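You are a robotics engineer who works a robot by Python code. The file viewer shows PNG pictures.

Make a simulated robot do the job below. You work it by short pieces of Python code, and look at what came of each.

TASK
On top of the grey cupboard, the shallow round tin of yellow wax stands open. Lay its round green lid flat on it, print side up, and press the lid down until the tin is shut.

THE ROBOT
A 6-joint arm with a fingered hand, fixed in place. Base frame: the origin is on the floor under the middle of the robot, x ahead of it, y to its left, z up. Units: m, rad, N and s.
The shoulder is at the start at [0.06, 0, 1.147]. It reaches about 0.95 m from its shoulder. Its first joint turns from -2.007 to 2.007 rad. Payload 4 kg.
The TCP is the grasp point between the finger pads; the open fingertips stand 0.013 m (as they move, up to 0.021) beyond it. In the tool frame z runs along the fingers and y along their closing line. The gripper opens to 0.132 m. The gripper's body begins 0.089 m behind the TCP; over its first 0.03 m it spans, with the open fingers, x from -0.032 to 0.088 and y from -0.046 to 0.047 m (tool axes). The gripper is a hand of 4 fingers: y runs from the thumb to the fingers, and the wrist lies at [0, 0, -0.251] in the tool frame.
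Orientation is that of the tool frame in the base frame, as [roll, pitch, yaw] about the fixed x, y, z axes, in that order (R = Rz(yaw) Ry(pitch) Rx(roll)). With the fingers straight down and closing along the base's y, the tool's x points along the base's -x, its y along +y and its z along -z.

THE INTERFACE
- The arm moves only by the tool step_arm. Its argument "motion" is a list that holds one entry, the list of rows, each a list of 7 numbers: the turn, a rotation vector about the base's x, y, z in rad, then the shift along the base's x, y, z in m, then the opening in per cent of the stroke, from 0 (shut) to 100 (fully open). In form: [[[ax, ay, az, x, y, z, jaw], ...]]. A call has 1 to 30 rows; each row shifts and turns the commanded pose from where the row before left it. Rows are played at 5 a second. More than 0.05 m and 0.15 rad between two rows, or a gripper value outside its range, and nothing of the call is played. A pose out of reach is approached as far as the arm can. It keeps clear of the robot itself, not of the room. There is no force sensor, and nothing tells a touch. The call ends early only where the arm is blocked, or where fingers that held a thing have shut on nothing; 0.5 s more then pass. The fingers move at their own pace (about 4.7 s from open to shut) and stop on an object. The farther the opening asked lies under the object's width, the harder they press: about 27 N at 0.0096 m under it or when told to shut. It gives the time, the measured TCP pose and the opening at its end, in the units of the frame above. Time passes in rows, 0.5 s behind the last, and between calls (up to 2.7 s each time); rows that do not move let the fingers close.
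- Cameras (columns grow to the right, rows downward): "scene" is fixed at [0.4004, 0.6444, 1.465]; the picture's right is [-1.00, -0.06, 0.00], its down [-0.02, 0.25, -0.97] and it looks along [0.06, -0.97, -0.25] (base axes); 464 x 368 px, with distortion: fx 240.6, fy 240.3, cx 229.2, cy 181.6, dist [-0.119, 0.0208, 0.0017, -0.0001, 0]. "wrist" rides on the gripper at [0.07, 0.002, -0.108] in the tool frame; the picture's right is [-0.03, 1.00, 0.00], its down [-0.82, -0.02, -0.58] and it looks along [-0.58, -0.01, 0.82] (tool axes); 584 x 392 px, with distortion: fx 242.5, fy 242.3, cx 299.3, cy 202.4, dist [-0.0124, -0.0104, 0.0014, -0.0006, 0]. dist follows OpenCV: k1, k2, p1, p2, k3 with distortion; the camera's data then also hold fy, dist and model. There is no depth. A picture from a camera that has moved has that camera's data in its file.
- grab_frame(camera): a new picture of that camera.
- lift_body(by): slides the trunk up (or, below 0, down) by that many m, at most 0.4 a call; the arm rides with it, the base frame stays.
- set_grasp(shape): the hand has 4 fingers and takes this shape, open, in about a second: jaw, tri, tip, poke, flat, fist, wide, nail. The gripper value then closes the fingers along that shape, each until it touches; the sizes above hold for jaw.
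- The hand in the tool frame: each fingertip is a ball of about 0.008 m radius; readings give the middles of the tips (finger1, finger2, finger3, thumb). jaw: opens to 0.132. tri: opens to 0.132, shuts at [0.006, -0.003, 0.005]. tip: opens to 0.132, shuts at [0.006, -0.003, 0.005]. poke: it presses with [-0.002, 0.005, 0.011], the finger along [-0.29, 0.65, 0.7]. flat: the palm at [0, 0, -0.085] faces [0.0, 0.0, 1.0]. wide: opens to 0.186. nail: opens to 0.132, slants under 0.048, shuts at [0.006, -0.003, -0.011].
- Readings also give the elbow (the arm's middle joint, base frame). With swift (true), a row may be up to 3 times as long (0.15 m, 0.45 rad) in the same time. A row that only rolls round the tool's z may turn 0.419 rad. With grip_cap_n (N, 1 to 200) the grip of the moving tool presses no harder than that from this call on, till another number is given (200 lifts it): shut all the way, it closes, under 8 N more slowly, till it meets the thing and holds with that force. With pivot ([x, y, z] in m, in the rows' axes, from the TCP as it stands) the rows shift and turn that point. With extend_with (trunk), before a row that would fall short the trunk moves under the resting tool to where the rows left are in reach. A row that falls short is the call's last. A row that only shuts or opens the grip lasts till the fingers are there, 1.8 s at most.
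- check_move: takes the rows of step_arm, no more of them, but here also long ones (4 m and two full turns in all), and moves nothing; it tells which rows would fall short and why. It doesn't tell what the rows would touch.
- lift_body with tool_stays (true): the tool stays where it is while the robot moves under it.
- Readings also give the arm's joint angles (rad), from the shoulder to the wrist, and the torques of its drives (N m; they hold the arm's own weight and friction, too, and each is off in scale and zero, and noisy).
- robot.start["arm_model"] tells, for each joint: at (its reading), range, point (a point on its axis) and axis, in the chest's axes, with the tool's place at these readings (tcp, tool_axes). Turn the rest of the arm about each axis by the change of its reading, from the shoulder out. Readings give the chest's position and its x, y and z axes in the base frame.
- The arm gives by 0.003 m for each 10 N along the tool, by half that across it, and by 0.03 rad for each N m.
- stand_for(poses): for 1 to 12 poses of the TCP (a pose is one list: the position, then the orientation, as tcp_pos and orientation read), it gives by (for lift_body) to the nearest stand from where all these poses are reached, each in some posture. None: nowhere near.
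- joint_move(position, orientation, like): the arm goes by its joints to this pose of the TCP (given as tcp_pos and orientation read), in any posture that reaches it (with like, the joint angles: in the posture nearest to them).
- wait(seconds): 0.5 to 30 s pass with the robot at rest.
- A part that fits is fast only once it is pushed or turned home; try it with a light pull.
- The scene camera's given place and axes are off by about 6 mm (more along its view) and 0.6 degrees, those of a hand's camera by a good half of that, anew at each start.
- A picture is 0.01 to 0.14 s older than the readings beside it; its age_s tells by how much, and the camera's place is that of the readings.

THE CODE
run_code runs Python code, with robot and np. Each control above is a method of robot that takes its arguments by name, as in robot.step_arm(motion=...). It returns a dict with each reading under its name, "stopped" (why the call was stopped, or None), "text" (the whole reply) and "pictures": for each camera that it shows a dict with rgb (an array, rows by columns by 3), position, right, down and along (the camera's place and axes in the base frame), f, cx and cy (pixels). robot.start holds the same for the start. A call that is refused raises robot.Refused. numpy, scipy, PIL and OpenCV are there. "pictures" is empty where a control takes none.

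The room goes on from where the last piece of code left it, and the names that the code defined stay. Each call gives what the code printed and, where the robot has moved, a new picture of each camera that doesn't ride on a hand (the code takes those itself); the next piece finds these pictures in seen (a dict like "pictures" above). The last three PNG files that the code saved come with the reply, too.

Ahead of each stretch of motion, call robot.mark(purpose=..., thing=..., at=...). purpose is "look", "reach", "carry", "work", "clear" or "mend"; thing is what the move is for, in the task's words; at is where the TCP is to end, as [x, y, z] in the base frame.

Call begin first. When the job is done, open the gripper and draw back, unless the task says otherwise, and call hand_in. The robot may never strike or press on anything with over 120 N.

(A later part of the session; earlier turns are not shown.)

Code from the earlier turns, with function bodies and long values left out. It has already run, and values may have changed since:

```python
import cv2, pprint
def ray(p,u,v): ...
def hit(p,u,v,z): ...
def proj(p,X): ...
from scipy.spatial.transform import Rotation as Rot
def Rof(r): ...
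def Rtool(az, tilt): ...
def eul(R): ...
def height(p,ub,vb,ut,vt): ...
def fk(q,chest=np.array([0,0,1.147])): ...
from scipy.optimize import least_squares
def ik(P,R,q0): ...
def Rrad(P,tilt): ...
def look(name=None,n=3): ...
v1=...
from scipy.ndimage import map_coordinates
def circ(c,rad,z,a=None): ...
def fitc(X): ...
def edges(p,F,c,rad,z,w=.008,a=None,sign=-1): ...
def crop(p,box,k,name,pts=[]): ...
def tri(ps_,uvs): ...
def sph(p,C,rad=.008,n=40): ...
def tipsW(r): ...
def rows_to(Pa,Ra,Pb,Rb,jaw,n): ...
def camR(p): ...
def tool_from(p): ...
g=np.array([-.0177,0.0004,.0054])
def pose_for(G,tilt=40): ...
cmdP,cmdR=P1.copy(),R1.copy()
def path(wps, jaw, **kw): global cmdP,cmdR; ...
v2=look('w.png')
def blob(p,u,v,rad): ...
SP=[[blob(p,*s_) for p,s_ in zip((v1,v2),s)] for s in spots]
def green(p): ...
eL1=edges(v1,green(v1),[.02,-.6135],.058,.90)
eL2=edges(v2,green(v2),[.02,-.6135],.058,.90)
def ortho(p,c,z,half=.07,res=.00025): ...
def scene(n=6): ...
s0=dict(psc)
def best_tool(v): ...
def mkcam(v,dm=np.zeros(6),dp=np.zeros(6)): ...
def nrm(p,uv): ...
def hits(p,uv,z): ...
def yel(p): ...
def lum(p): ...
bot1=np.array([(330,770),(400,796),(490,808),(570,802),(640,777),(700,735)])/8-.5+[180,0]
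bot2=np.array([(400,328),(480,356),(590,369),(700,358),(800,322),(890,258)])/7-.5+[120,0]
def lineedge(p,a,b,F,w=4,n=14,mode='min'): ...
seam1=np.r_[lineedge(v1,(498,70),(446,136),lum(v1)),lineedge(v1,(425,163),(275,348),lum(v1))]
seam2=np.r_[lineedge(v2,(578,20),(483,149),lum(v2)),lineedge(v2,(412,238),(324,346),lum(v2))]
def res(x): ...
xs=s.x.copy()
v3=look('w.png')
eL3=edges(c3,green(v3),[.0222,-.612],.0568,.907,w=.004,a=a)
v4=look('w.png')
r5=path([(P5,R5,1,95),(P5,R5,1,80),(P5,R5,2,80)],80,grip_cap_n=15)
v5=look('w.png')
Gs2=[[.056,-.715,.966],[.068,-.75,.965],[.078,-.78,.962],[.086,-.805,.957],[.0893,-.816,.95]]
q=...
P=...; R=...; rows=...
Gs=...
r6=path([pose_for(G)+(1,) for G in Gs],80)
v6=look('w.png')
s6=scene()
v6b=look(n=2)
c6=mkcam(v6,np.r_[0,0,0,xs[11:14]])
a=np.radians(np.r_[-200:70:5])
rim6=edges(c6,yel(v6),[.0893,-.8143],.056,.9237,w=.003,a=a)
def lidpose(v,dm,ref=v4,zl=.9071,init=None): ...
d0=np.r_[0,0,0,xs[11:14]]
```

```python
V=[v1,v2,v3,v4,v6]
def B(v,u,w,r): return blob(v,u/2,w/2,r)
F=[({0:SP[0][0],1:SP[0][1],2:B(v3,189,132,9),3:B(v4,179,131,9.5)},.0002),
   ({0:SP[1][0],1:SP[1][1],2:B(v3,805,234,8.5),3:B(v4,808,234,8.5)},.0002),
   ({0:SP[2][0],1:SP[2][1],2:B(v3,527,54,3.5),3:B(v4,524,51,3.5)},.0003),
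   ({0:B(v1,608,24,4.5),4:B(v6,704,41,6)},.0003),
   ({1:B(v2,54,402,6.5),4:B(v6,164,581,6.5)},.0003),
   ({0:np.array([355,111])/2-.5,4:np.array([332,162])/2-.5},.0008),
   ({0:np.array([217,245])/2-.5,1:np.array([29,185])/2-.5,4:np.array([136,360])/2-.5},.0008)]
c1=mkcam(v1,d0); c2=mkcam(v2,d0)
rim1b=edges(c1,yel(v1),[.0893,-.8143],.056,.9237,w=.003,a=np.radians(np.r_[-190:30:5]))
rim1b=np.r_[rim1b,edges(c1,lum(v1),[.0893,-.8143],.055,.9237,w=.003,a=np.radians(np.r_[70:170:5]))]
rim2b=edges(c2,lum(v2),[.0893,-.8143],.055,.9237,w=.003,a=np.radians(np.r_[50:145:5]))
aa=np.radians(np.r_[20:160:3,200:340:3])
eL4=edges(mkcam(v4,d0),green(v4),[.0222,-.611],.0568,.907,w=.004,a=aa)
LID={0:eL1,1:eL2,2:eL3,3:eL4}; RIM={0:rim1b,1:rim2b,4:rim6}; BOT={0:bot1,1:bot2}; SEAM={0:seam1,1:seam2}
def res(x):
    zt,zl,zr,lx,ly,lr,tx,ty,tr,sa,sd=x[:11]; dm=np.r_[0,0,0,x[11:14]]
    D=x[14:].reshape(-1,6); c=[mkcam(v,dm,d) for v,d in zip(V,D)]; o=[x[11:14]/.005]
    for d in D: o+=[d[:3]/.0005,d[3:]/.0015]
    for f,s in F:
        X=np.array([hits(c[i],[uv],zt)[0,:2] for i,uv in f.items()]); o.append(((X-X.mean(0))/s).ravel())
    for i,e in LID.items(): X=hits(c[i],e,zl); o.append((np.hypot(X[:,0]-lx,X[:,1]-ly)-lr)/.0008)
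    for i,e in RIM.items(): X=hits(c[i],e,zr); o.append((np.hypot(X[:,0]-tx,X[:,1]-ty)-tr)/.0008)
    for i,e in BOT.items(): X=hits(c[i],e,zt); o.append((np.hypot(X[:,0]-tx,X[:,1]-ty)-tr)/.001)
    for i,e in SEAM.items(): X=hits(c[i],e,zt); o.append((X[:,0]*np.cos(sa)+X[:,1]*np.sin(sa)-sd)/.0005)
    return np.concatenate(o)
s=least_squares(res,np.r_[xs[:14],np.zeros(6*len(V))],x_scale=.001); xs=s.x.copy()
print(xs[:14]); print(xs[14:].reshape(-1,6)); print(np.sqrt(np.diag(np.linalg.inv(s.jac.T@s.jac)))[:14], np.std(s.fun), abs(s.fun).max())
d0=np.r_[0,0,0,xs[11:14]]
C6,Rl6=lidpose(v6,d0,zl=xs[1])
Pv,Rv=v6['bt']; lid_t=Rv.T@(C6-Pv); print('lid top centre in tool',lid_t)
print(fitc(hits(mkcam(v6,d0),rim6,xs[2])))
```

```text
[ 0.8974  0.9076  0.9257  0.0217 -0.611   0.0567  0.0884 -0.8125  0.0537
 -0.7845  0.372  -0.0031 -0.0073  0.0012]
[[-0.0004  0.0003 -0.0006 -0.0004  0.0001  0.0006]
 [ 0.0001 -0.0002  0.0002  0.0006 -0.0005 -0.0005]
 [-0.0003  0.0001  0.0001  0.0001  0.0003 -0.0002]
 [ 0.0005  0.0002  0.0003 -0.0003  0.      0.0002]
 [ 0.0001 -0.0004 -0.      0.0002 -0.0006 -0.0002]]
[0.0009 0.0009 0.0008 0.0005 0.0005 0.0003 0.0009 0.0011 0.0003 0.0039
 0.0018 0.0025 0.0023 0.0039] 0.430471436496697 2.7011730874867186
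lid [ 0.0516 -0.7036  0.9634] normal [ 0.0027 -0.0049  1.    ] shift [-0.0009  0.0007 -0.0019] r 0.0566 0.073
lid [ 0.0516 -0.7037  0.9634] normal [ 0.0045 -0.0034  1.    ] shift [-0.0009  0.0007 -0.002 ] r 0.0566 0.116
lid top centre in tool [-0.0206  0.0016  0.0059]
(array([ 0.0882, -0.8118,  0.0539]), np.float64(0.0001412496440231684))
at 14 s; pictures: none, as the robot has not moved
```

```python
TIN=np.array([.0883,-.8123,xs[2]])
def pose_lid(C,tilt=40):
    C=np.array(C,float); R=Rrad(C,tilt)
    for i in range(3): P=C-R@lid_t; R=Rrad(P,tilt)
    return C-R@lid_t,R
Cs=[[.056,-.717,.9634],[.0645,-.742,.9634],[.0735,-.769,.962],[.081,-.791,.958],[.086,-.8055,.952],[.0879,-.811,.946],[.0883,-.8123,.942]]
r7=path([pose_lid(C)+(1,) for C in Cs],80)
v7=look('w.png'); v7['read']=r7
print(best_tool(v7)[0]-cmdP, Rot.from_matrix(best_tool(v7)[1]@cmdR.T).as_rotvec())
C7,Rl7=lidpose(v7,d0,zl=xs[1])
s7=scene(); crop(s7,(262,175,314,227),18,'a.png')
D=xs[14:].reshape(-1,6); cs=[mkcam(v,d0,d) for v,d in zip(V,D)]
FW=[np.mean([hits(cs[i],[uv],xs[0])[0] for i,uv in f.items()],0) for f,_ in F]
print(proj(mkcam(v7,d0),np.array(FW))*2+1)
```

```text
time_s: 15.6
tcp_pos: [0.0917, -0.8241, 0.9621]
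orientation: [3.14, -0.702, -1.534]
finger_gap: 0.0936
shape: jaw
fingertips: [[0.018, 0.0603, 0.0058], [-0.017, 0.04, 0.0072], [-0.0187, -0.0414, 0.0068], [0.0176, -0.0611, 0.0052]]
joint angles: [1.531, 1.201, 0.0, 0.829, -0.01, 0.408, 1.583]
joint torques: [1.55, -22.94, -0.89, -6.76, -0.01, -0.28, -0.06]
elbow: [0.0747, -0.375, 1.2539]
joints allow a turn about the tool's z of: [1.396, -4.538]
trunk travel left (down, up): [-0.854, 0.136]
chest position: [-0.0006, 0.0007, 1.1475]
chest axes: [[1.0, 0.0, -0.0001], [0.0, 1.0, -0.0003], [0.0001, 0.0003, 1.0]]
cmd [ 0.0903 -0.8242  0.9598] [3.141592653589793, -0.6981317007977318, -1.5340126603445385]
[ 0.0013 -0.0003  0.0012] [-0.0044  0.001  -0.0015]
lid [ 0.0909 -0.8127  0.9459] normal [0.0042 0.0035 1.    ] shift [0.0004 0.0006 0.0007] r 0.0566 1.412
lid [ 0.091  -0.8128  0.9461] normal [0.0039 0.0012 1.    ] shift [0.0005 0.0005 0.0009] r 0.0566 1.416
[[416.494  648.8005]
 [973.6637 818.4417]
 [739.834  614.864 ]
 [830.2512 252.4651]
 [191.3079 854.0064]
 [391.6768 373.1526]
 [158.3599 594.1093]]
at 16 s; pictures: scene, w.png, a.png
```

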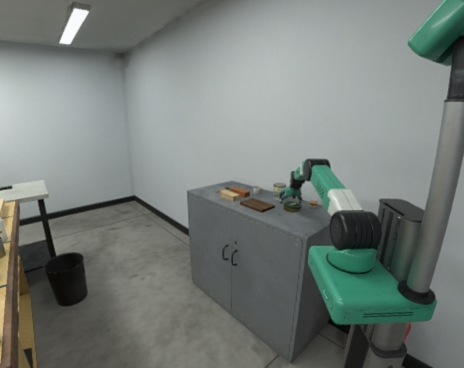

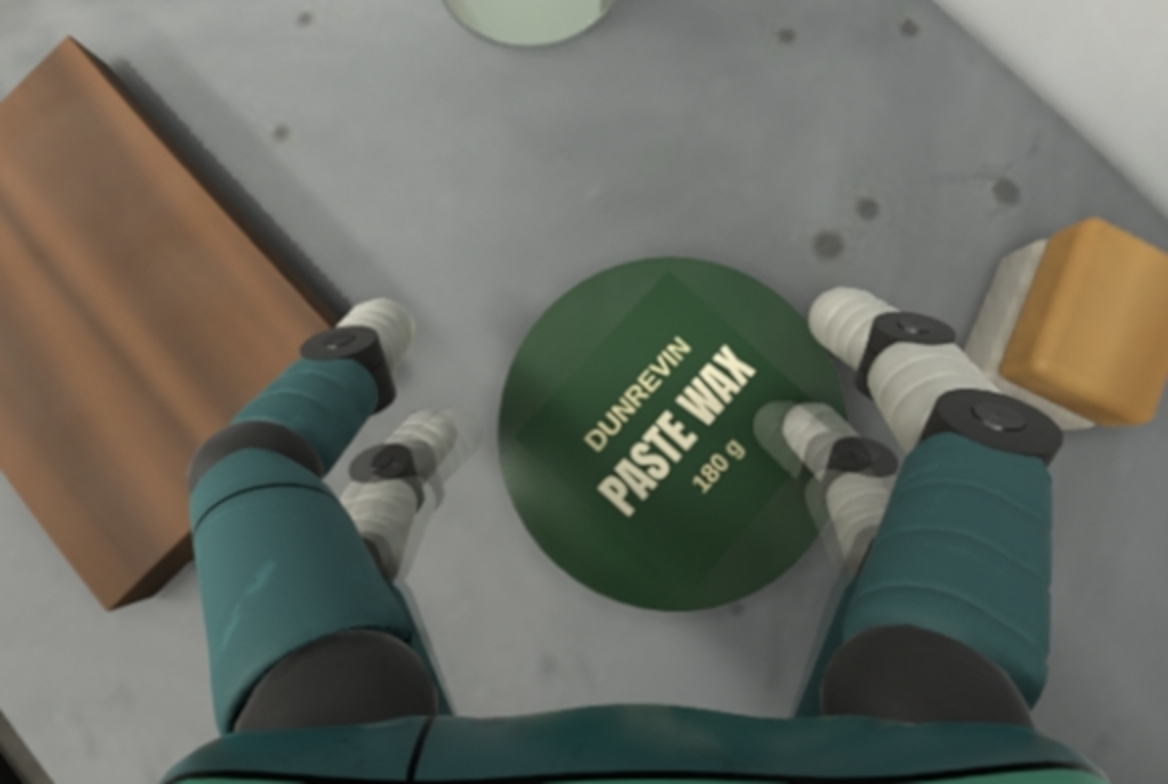

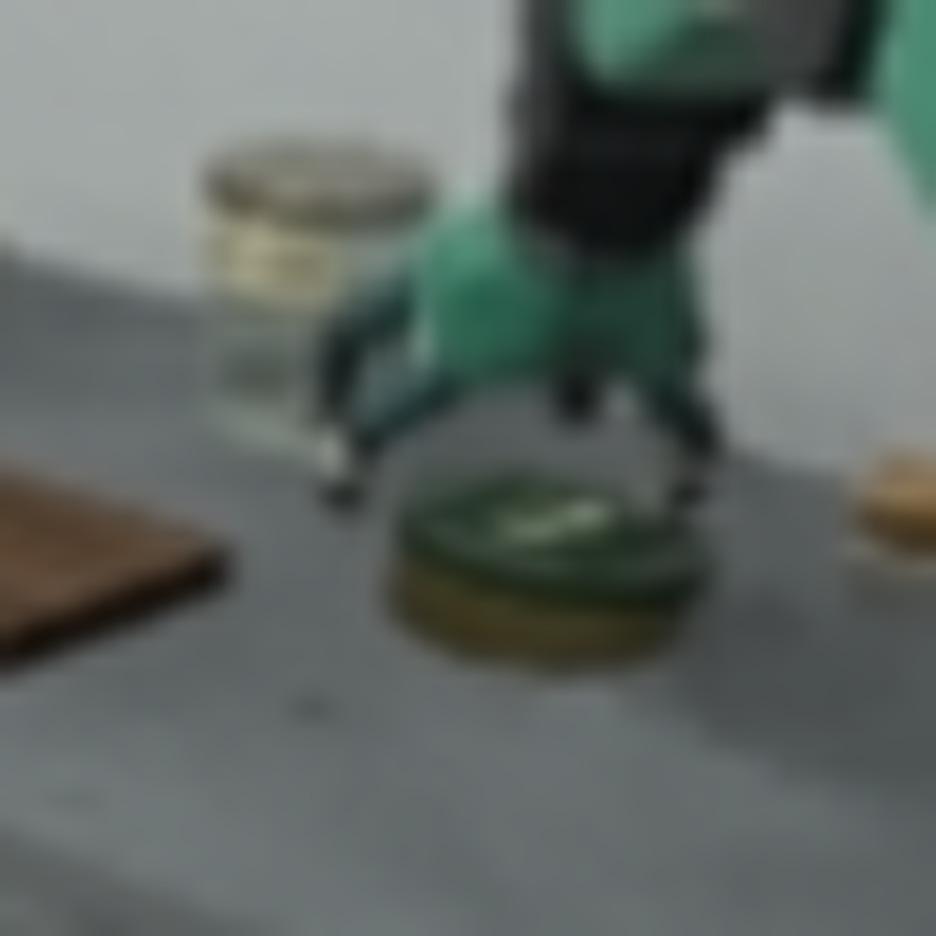

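```python
v8=look('w.png'); v8['read']=r7
c8=mkcam(v8,d0)
print(tool_from(v8)[0],tool_from(v7)[0])
print('spot',hits(c8,[B(v8,828,244,7.5)],xs[0]),FW[3],'board',hits(c8,[(111/2-.5,610/2-.5)],xs[0]+.02),hits(cs[4],[(98/2-.5,353/2-.5)],xs[0]+.02))
Ci=hits(c8,[(674/2-.5,434/2-.5)],.935)[0]; print(Ci)
Rrel=v8['bt'][1]@v4['bt'][1].T
C8,Rl8=lidpose(v8,d0,zl=xs[1],init=(Ci,Rrel))
s8=scene(10)
crop(s8,(274,192,310,220),28,'a.png'); crop(s0,(274,192,310,220),28,'b.png')
```

```text
[ 0.0913 -0.8247  0.9589] [ 0.0913 -0.8247  0.9589]
spot [[ 0.0019 -0.8912  0.8974]] [ 0.0013 -0.888   0.8974] board [[ 0.2699 -0.7461  0.9174]] [[ 0.2674 -0.7454  0.9174]]
[ 0.0696 -0.8123  0.935 ]
lid [ 0.0684 -0.8138  0.9347] normal [-0.0866  0.0058  0.9962] shift [-0.0012 -0.0015 -0.0003] r 0.0566 0.223
lid [ 0.0684 -0.8138  0.9346] normal [-0.0863  0.007   0.9962] shift [-0.0012 -0.0015 -0.0004] r 0.0566 0.231
at 16 s; pictures: w.png, a.png, b.png
```

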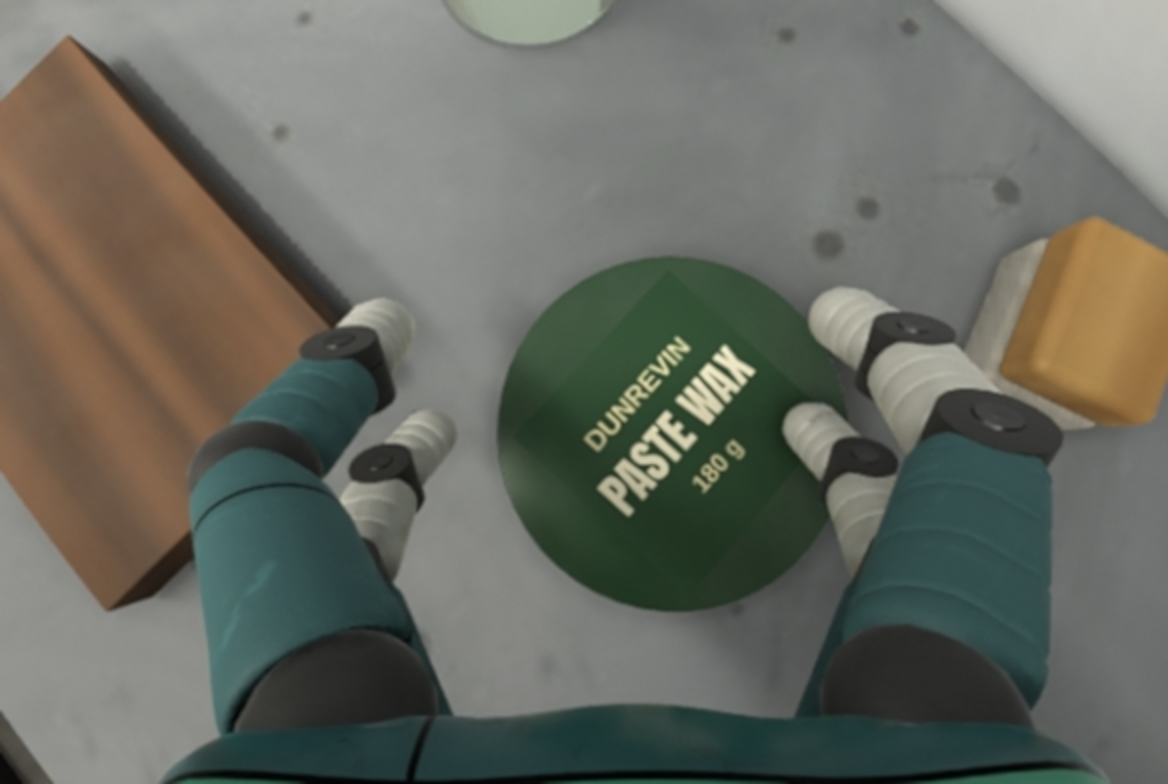

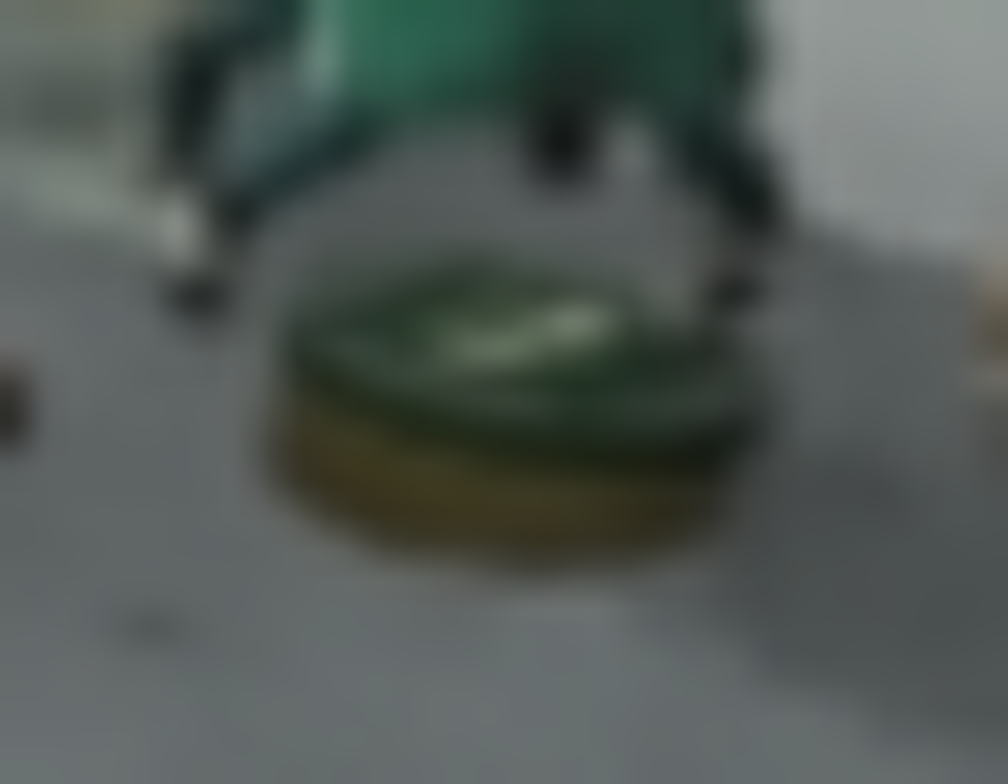

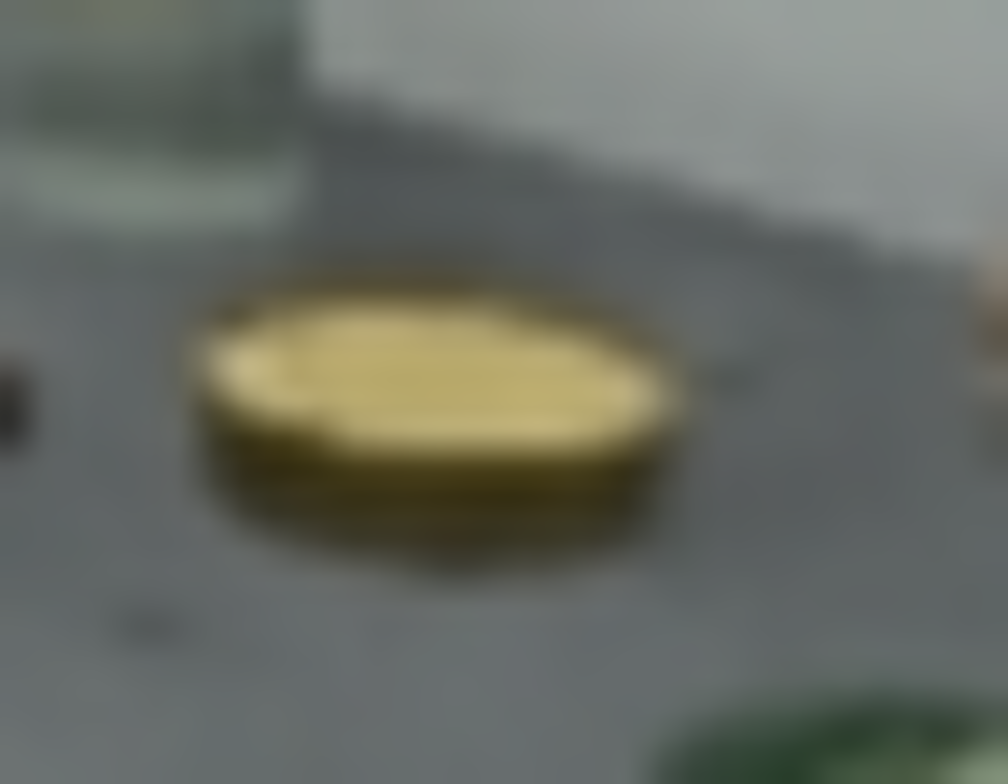

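```python
print(r7['stopped'],FW[5])
Pn,Rn=pose_for([.083,-.813,.927])
robot.mark(purpose='mend',thing='round green lid',at=Pn.tolist())
r9=path([pose_for([.087,-.814,.946])+(1,),pose_for([.073,-.813,.946])+(3,),pose_for([.0715,-.813,.942])+(1,),pose_for([.0715,-.813,.927])+(3,)],100)
v9=look('w.png'); v9['read']=r9
print(tipsW(r9),best_tool(v9)[0]-cmdP)
C9,Rl9=lidpose(v9,d0,zl=xs[1],init=(C8,Rl8))
s9=scene(8); crop(s9,(274,192,310,220),28,'a.png')
```

```text
None [ 0.1786 -0.8364  0.8974]
time_s: 18.1
tcp_pos: [0.0717, -0.8232, 0.943]
orientation: [3.14, -0.7, -1.553]
finger_gap: 0.1315
shape: jaw
fingertips: [[0.0184, 0.0741, 0.0049], [-0.0179, 0.0735, 0.0049], [-0.0179, -0.0746, 0.0045], [0.0177, -0.0742, 0.0063]]
joint angles: [1.555, 1.222, 0.0, 0.848, -0.002, 0.372, 1.571]
joint torques: [0.71, -24.89, -1.0, -7.62, 0.1, -0.74, -0.09]
elbow: [0.0665, -0.3781, 1.2471]
joints allow a turn about the tool's z of: [1.396, -4.538]
trunk travel left (down, up): [-0.854, 0.136]
chest position: [-0.0007, 0.0002, 1.1474]
chest axes: [[1.0, 0.0, 0.0], [0.0, 1.0, 0.0002], [0.0, -0.0002, 1.0]]
cmd [ 0.072  -0.8231  0.9425] [3.141592653589793, -0.6981317007977318, -1.5566521286405761]
[[-0.0021 -0.8417  0.9512]
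 [-0.002  -0.8139  0.9278]
 [ 0.1461 -0.8112  0.9279]
 [ 0.1462 -0.8395  0.9495]] [-0.0004  0.0002 -0.0006]
lid [ 0.0669 -0.8134  0.9336] normal [-0.0849  0.0093  0.9963] shift [-0.0015  0.0004 -0.001 ] r 0.0566 0.102
lid [ 0.0669 -0.8134  0.9335] normal [-0.083   0.0066  0.9965] shift [-0.0015  0.0004 -0.0012] r 0.0566 0.124
at 18 s; pictures: scene, w.png, a.png
```

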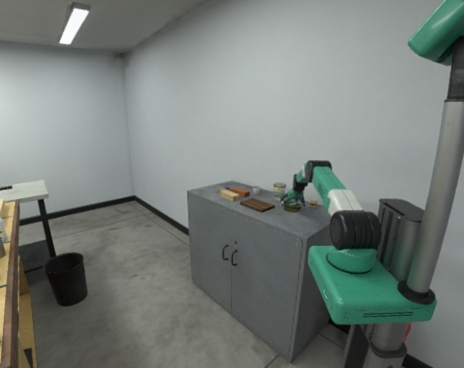

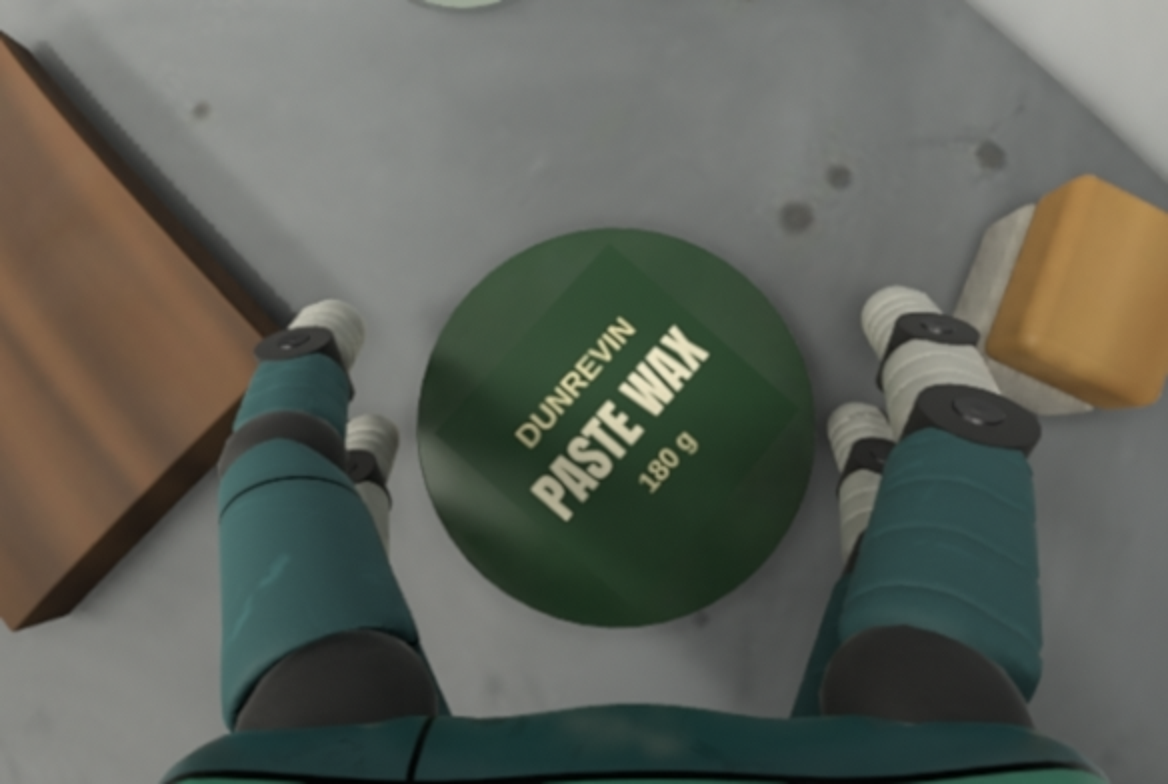

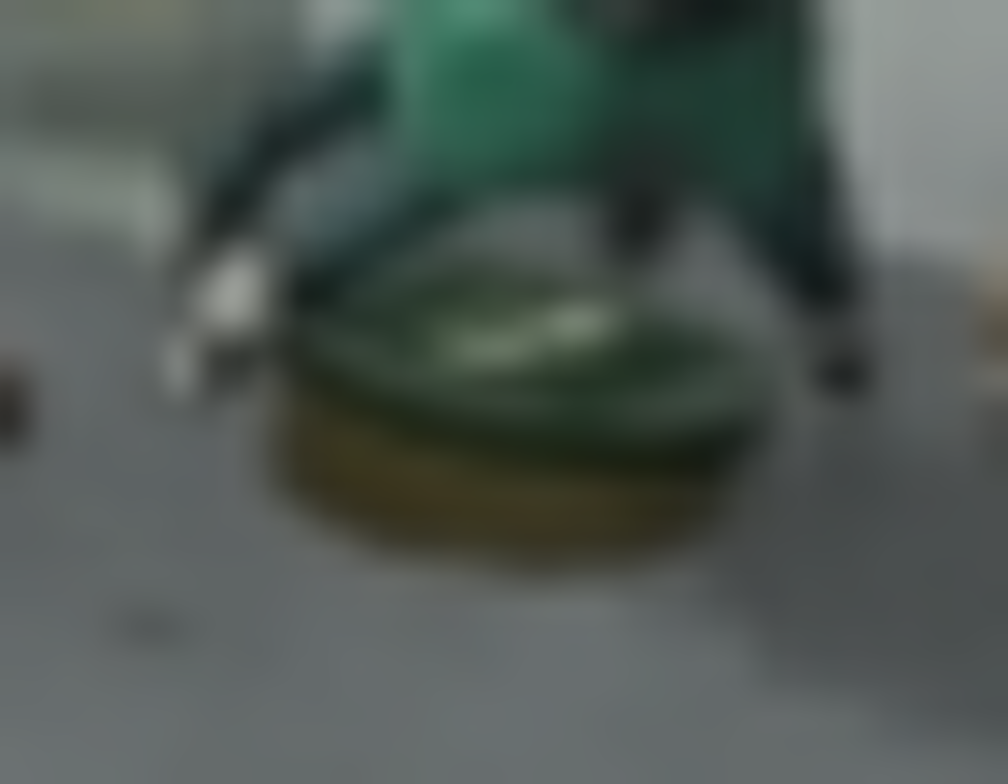

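```python
robot.mark(purpose='mend',thing='round green lid',at=pose_for([.0815,-.8132,.9268])[0].tolist())
r10=path([pose_for([.0815,-.8132,.9268])+(5,)],100)
v10=look('w.png'); v10['read']=r10
print(tipsW(r10),best_tool(v10)[0]-cmdP)
C10,Rl10=lidpose(v10,d0,zl=xs[1],init=(C9+[.005,0,0],Rl9))
s10=scene(8); crop(s10,(274,192,310,220),28,'a.png')
```

```text
time_s: 19.4
tcp_pos: [0.0815, -0.8221, 0.9423]
orientation: [3.14, -0.7, -1.546]
finger_gap: 0.1315
shape: jaw
fingertips: [[0.0184, 0.0741, 0.0049], [-0.0179, 0.0735, 0.0049], [-0.0179, -0.0746, 0.0045], [0.0177, -0.0742, 0.0063]]
joint angles: [1.543, 1.225, 0.0, 0.84, -0.009, 0.377, 1.58]
joint torques: [0.66, -23.93, -0.89, -8.15, 0.06, -0.6, -0.08]
elbow: [0.0724, -0.3765, 1.2419]
joints allow a turn about the tool's z of: [1.396, -4.538]
trunk travel left (down, up): [-0.854, 0.136]
chest position: [-0.0007, 0.0004, 1.1474]
chest axes: [[1.0, 0.0, -0.0001], [0.0, 1.0, 0.0], [0.0001, 0.0, 1.0]]
cmd [ 0.0822 -0.8233  0.9423] [3.141592653589793, -0.6981317007977316, -1.5443637240621593]
[[ 0.0078 -0.8411  0.9505]
 [ 0.0078 -0.8133  0.9271]
 [ 0.1558 -0.8095  0.9272]
 [ 0.1561 -0.8379  0.9488]] [-0.0004  0.0006  0.0002]
lid [ 0.0726 -0.8133  0.9314] normal [-0.0023  0.0044  1.    ] shift [ 0.0007  0.0001 -0.0021] r 0.0566 0.096
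lid [ 0.0726 -0.8133  0.9313] normal [-0.004   0.0035  1.    ] shift [ 0.0007  0.0001 -0.0022] r 0.0566 0.114
at 19 s; pictures: scene, w.png, a.png
```

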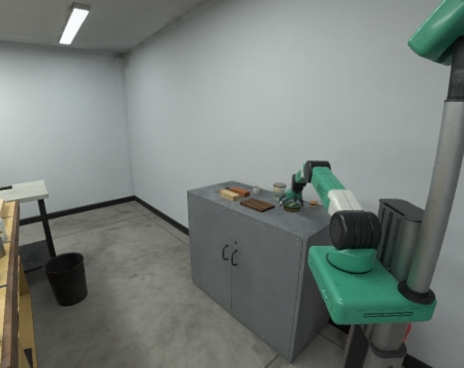

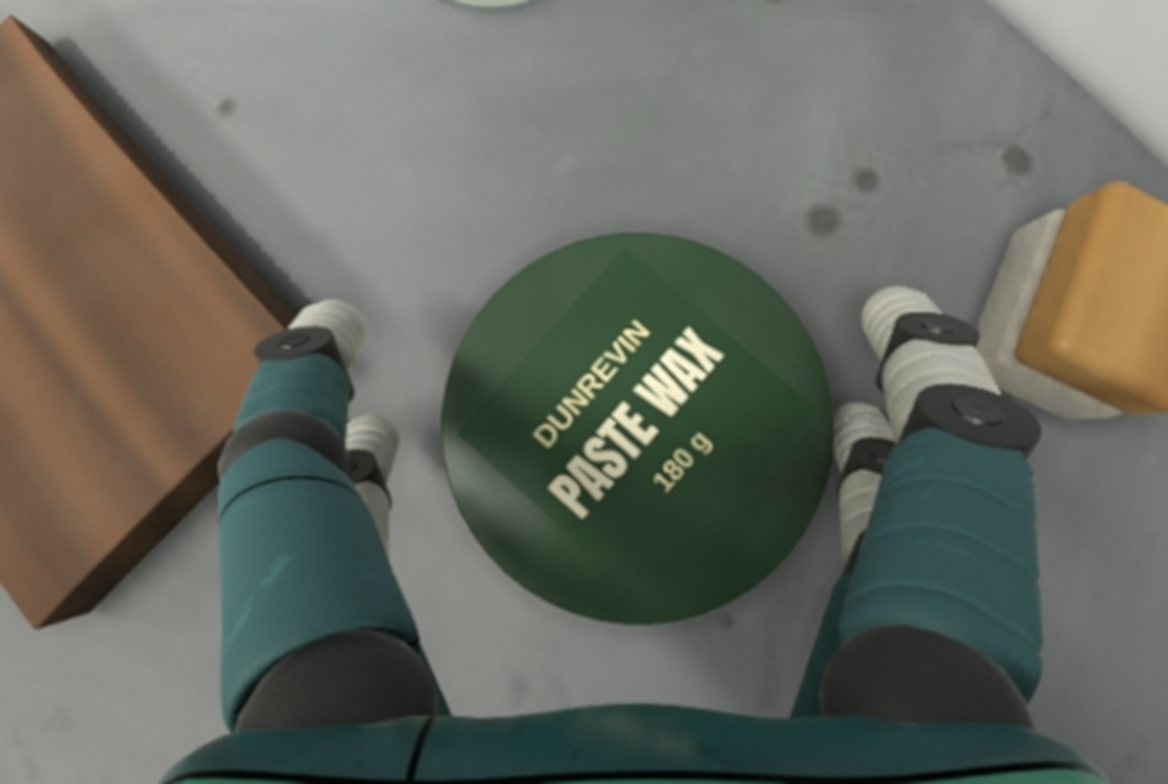

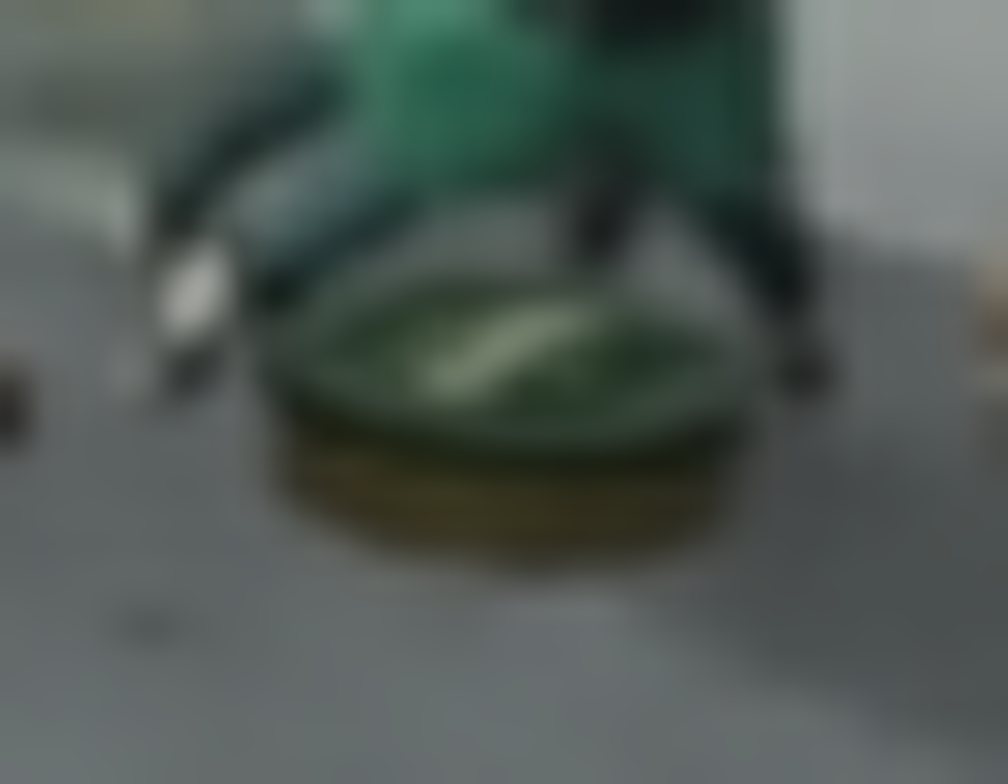

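```python
GX,GY=.0733,-.8140
robot.mark(purpose='reach',thing='round green lid',at=pose_for([GX,GY,.945])[0].tolist())
r11=path([pose_for([.0785,-.8132,.928])+(1,100),pose_for([.076,-.8134,.936])+(1,100),pose_for([.075,-.8136,.947])+(1,100),
          pose_for([.074,-.8138,.954])+(1,96),pose_for([GX,GY,.956])+(1,80),pose_for([GX,GY,.956])+(1,45),pose_for([GX,GY,.956])+(1,15),pose_for([GX,GY,.946])+(3,15)],15)
v11=look('w.png'); v11['read']=r11
print(tipsW(r11),best_tool(v11)[0]-cmdP)
```

```text
time_s: 24.1
tcp_pos: [0.0743, -0.8223, 0.962]
orientation: [3.14, -0.697, -1.552]
finger_gap: 0.0202
shape: jaw
fingertips: [[0.0176, 0.018, 0.0048], [-0.0179, 0.0179, 0.0053], [-0.0181, -0.0182, 0.0039], [0.0186, -0.0174, 0.0054]]
joint angles: [1.553, 1.196, 0.0, 0.84, -0.005, 0.407, 1.576]
joint torques: [0.75, -24.25, -0.89, -8.16, 0.15, -0.68, -0.12]
elbow: [0.0665, -0.3772, 1.2552]
joints allow a turn about the tool's z of: [1.396, -4.538]
trunk travel left (down, up): [-0.854, 0.136]
chest position: [-0.0007, 0.0004, 1.1474]
chest axes: [[1.0, 0.0, 0.0], [0.0, 1.0, 0.0], [0.0, 0.0, 1.0]]
cmd [ 0.0739 -0.8241  0.9615] [-3.1415926535897927, -0.6981317007977319, -1.554458714209742]
[[ 0.0566 -0.8392  0.9696]
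 [ 0.0562 -0.8123  0.9465]
 [ 0.0923 -0.8106  0.9474]
 [ 0.092  -0.8397  0.9698]] [ 0.0005  0.0013 -0.0004]
at 24 s; pictures: scene, w.png
```

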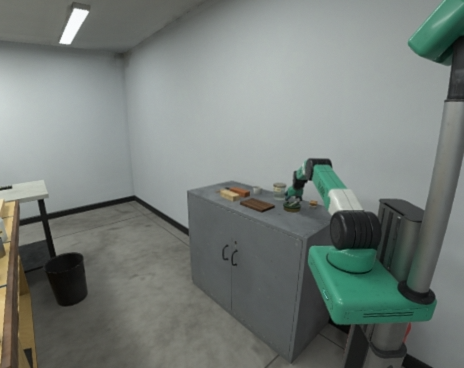

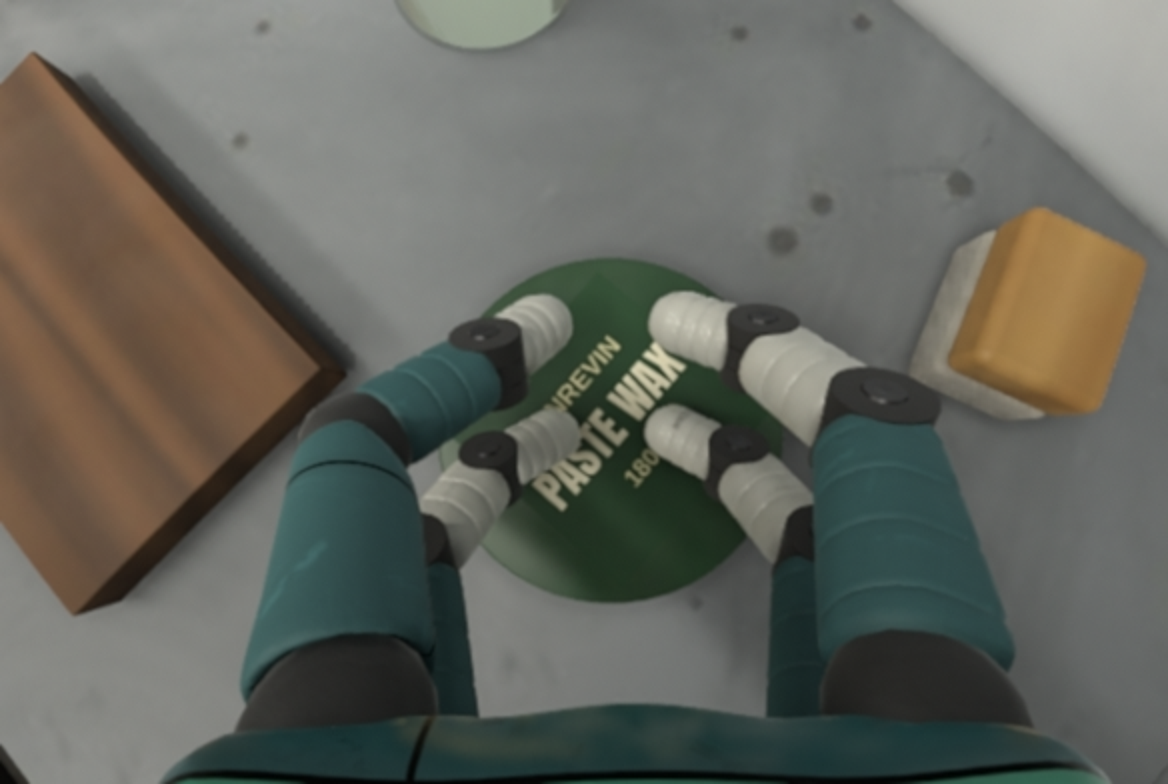

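```python
def force(r,r0):
    P,R,ax,pt=fk(r['joint angles']); G=P+R@g
    J=np.array([np.cross(ax[i],G-pt[i]) for i in (1,3,5)])[:,1:]
    dt=(np.array(r['joint torques'])-r0['joint torques'])[[1,3,5]]
    w=np.array([1/.8,1/.4,1/.1]); return np.linalg.lstsq(-J*w[:,None],dt*w,rcond=None)[0], -dt/J[:,1]
c11=mkcam(v11,d0)
sp=[(782,241,7.5),(821,203,5.5),(960,183,6.5),(739,33,4.5),(862,22,4.5),(240,140,4),(263,27,3.5),(696,603,3.5)]
SW=np.array([hits(c11,[B(v11,*s_)],xs[0])[0] for s_ in sp])
def loc(v,use=range(8)):
    c=mkcam(v,d0); uv=proj(c,SW); sc=(c11['position'][2]-xs[0])/(c['position'][2]-xs[0])
    idx=[i for i in use if 8<uv[i,1]<340 and 8<uv[i,0]<576]
    ob=np.array([blob(v,*uv[i],sp[i][2]*sc) for i in idx])
    s=least_squares(lambda d:np.r_[((proj(mkcam(v,d0,d),SW[idx])-ob)/.2).ravel(),d[:3]/.0008,d[3:]/.002],np.zeros(6),x_scale=.001,loss='soft_l1')
    return mkcam(v,d0,s.x),s
def lidz(v,C,use=range(8)):
    c,s=loc(v,use); a=np.radians(np.r_[58:125:3,245:290:2])
    e=edges(c,green(v),C[:2],.0566,C[2],w=.005,a=a)
    f=lambda x:np.linalg.norm(hits(c,e,x[2])[:,:2]-x[:2],axis=1)-.0566
    t=least_squares(f,C,x_scale=.001,loss='soft_l1',f_scale=.0003); print('lid',t.x,'res',np.std(t.fun).round(5),'loc',s.x,np.std(s.fun).round(2)); return t.x
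lidz(v10,C10); lidz(v11,C10)
Pp,Rp=pose_for([GX,GY-.002,.926])
robot.mark(purpose='work',thing='round green lid',at=Pp.tolist())
r12=path([pose_for([GX,GY-.0008,.942])+(1,),(Pp,Rp,6),(Pp,Rp,1)],15,grip_cap_n=200)
v12=look('w.png'); v12['read']=r12
print(tipsW(r12),best_tool(v12)[0]-cmdP,force(r12,r11)); lidz(v12,C10)
```

```text
lid [ 0.0732 -0.813   0.9305] res 0.00021 loc [ 0.0006  0.0004 -0.0005  0.0002 -0.     -0.0001] 0.29
lid [ 0.0732 -0.8129  0.9304] res 0.00027 loc [-0. -0.  0. -0. -0.  0.] 0.0
time_s: 26.0
tcp_pos: [0.0747, -0.8235, 0.9588]
orientation: [3.141, -0.708, -1.554]
finger_gap: 0.0204
shape: jaw
fingertips: [[0.0176, 0.018, 0.0048], [-0.0179, 0.0179, 0.0053], [-0.0183, -0.0169, 0.0049], [0.0186, -0.0174, 0.0054]]
joint angles: [1.553, 1.211, 0.0, 0.827, -0.003, 0.394, 1.574]
joint torques: [1.44, -7.78, -0.88, 0.41, 0.16, 1.84, -0.17]
elbow: [0.0664, -0.3778, 1.2486]
joints allow a turn about the tool's z of: [1.396, -4.538]
trunk travel left (down, up): [-0.854, 0.136]
chest position: [0.0008, 0.0031, 1.1472]
chest axes: [[1.0, 0.0, 0.0001], [0.0, 1.0, -0.0028], [-0.0001, 0.0028, 1.0]]
cmd [ 0.0739 -0.8261  0.9415] [3.141592653589793, -0.6981317007977318, -1.5544987502789078]
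[[ 0.057  -0.8403  0.9666]
 [ 0.0566 -0.8136  0.9431]
 [ 0.0914 -0.8125  0.9432]
 [ 0.0924 -0.8409  0.9668]] [0.001  0.0015 0.0165] (array([ 3.7533, 21.54  ]), array([20.1666, 19.536 , 16.3757]))
lid [ 0.0733 -0.8133  0.9293] res 0.00029 loc [ 0.0003  0.0012  0.      0.0006 -0.0006  0.0011] 0.35
at 26 s; pictures: scene, w.png
```

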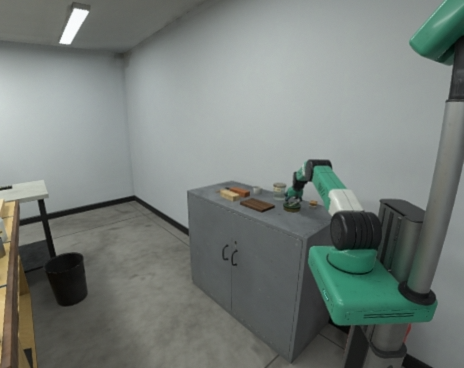

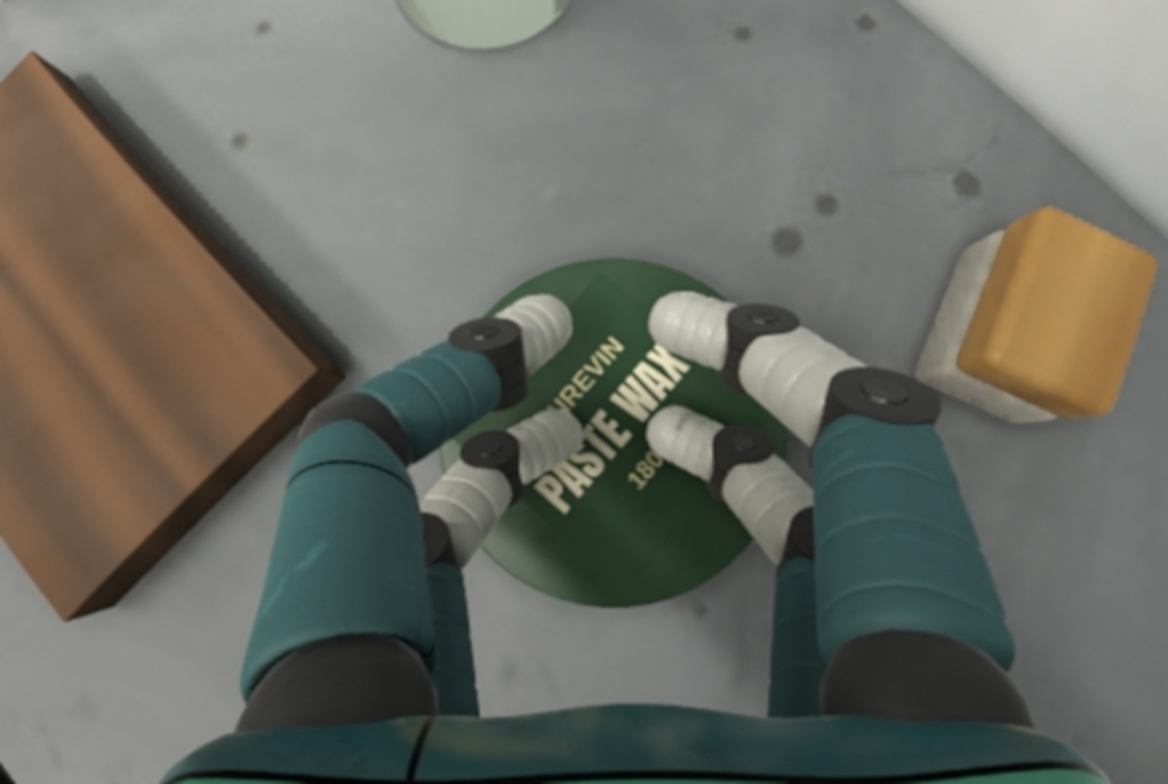

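```python
Pp,Rp=pose_for([GX,GY-.003,.910])
robot.mark(purpose='work',thing='round green lid',at=Pp.tolist())
r13=path([(Pp,Rp,6),(Pp,Rp,1)],15)
print(r13['stopped'])
v13=look('w.png'); v13['read']=r13
print(tipsW(r13),best_tool(v13)[0]-cmdP,force(r13,r11)); lidz(v13,C10)
s13=scene(8); crop(s13,(274,192,310,220),28,'a.png')
```

```text
time_s: 27.5
tcp_pos: [0.0736, -0.8241, 0.9588]
orientation: [3.14, -0.718, -1.552]
finger_gap: 0.0204
shape: jaw
fingertips: [[0.0176, 0.018, 0.0048], [-0.0179, 0.0179, 0.0053], [-0.0179, -0.0191, 0.0055], [0.0186, -0.0174, 0.0054]]
joint angles: [1.553, 1.225, 0.0, 0.81, -0.002, 0.394, 1.573]
joint torques: [1.09, 8.19, -0.95, 7.9, 0.0, 3.94, -0.09]
elbow: [0.0635, -0.3785, 1.2458]
joints allow a turn about the tool's z of: [1.396, -4.538]
trunk travel left (down, up): [-0.854, 0.136]
chest position: [-0.0, 0.0054, 1.1472]
chest axes: [[1.0, 0.0, 0.0004], [0.0, 1.0, -0.0056], [-0.0004, 0.0056, 1.0]]
cmd [ 0.0739 -0.8271  0.9255] [3.141592653589793, -0.6981317007977316, -1.5545186948273617]
None
[[ 0.0559 -0.8408  0.9668]
 [ 0.0555 -0.8144  0.9431]
 [ 0.0925 -0.8139  0.9429]
 [ 0.0913 -0.8413  0.9669]] [-0.0001  0.0012  0.031 ] (array([ 9.2887, 42.4035]), array([39.6086, 36.5332, 29.9018]))
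lid [ 0.0732 -0.8137  0.9292] res 0.00031 loc [ 0.0007  0.0022  0.0015 -0.001  -0.001   0.0001] 0.72
at 28 s; pictures: scene, w.png, a.png
```

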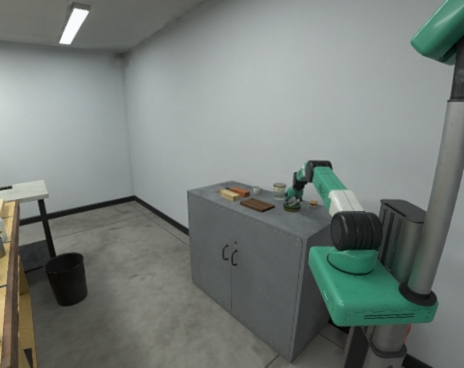

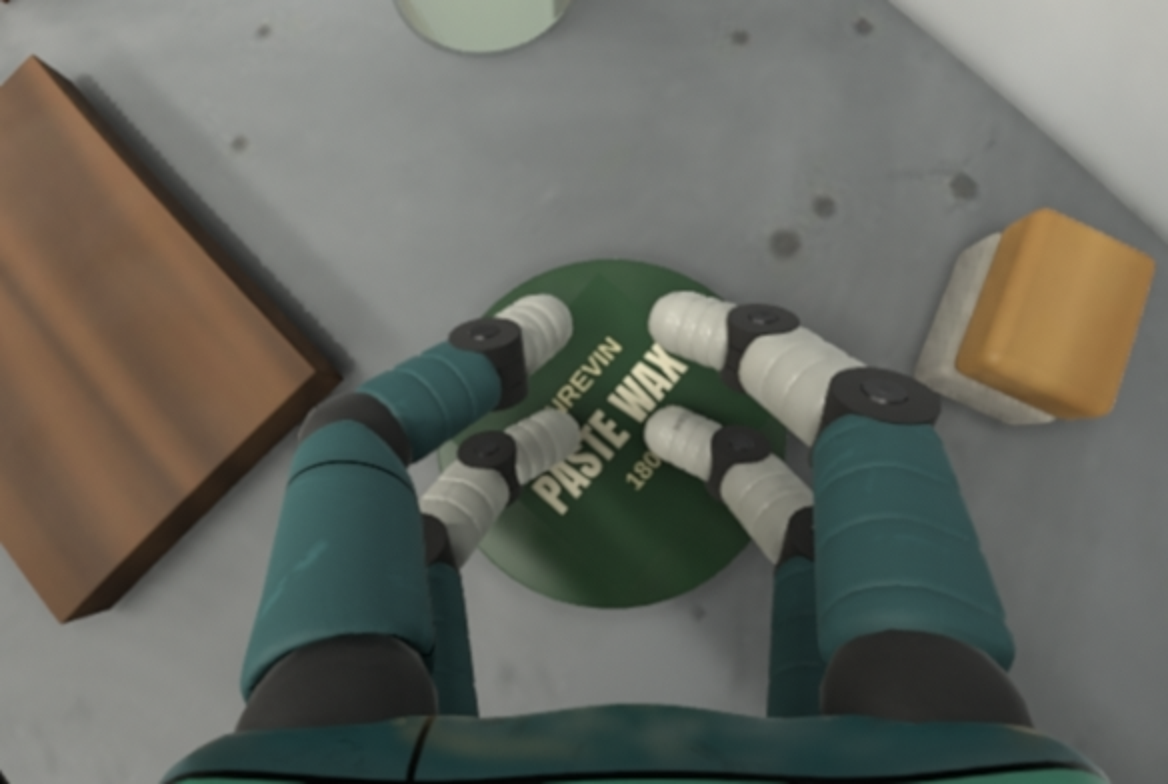

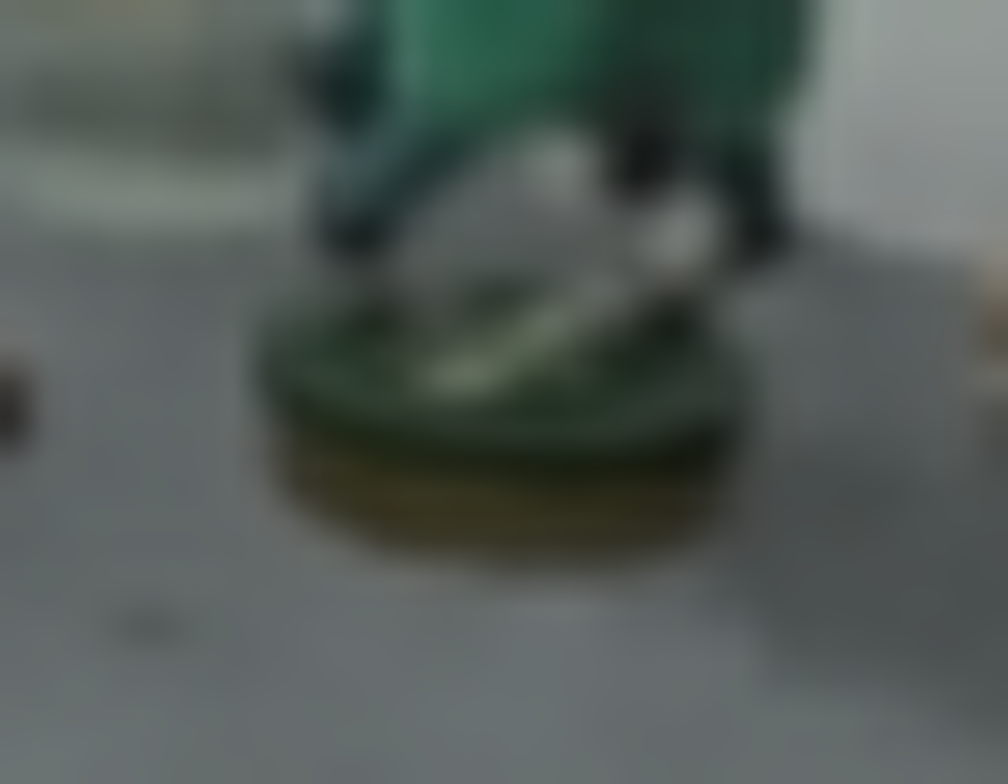

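```python
Pq,Rq=pose_for([.0737,-.8148,.9252])
robot.mark(purpose='reach',thing='round green lid',at=Pq.tolist())
r14=path([pose_for([GX,GY-.0008,.942])+(4,15),pose_for([GX,GY-.0008,.950])+(1,15),pose_for([.0737,-.8148,.953])+(1,25),pose_for([.0737,-.8148,.953])+(1,62),pose_for([.0737,-.8148,.953])+(1,98),
          pose_for([.0737,-.8148,.948])+(1,98)],98)
v14=look('w.png'); v14['read']=r14
print(tipsW(r14),best_tool(v14)[0]-cmdP); lidz(v14,C10); C14,Rl14=lidpose(v14,d0,zl=xs[1],init=(C10-[0,0,.001],Rl10))
s14=scene(8); crop(s14,(274,192,310,220),28,'a.png')
```

```text
time_s: 30.9
tcp_pos: [0.075, -0.8244, 0.9641]
orientation: [3.14, -0.699, -1.554]
finger_gap: 0.1292
shape: jaw
fingertips: [[0.0176, 0.0724, 0.0054], [-0.0184, 0.0724, 0.0051], [-0.0185, -0.0729, 0.005], [0.0176, -0.0731, 0.0048]]
joint angles: [1.552, 1.197, 0.0, 0.827, -0.007, 0.417, 1.578]
joint torques: [0.93, -24.6, -0.86, -7.74, 0.13, -0.74, -0.11]
elbow: [0.0668, -0.3756, 1.2549]
joints allow a turn about the tool's z of: [1.396, -4.538]
trunk travel left (down, up): [-0.854, 0.136]
chest position: [0.001, -0.0007, 1.1475]
chest axes: [[1.0, 0.0, 0.0], [0.0, 1.0, 0.0001], [0.0, -0.0001, 1.0]]
cmd [ 0.0743 -0.8249  0.9635] [3.141592653589793, -0.6981317007977318, -1.5539839689367856]
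[[ 0.0029 -0.8425  0.9714]
 [ 0.0024 -0.8147  0.9484]
 [ 0.1477 -0.8123  0.9483]
 [ 0.1484 -0.8398  0.9717]] [0.0007 0.0005 0.0004]
lid [ 0.0729 -0.8138  0.9291] res 0.00028 loc [-0.      0.0003 -0.0001  0.0015 -0.0005  0.0011] 0.27
lid [ 0.0728 -0.814   0.9297] normal [-0.0089  0.008   0.9999] shift [ 0.0003 -0.0007 -0.0005] r 0.0566 0.18
lid [ 0.0729 -0.814   0.9296] normal [0.0016 0.0012 1.    ] shift [ 0.0003 -0.0007 -0.0006] r 0.0566 0.192
at 31 s; pictures: scene, w.png, a.png
```

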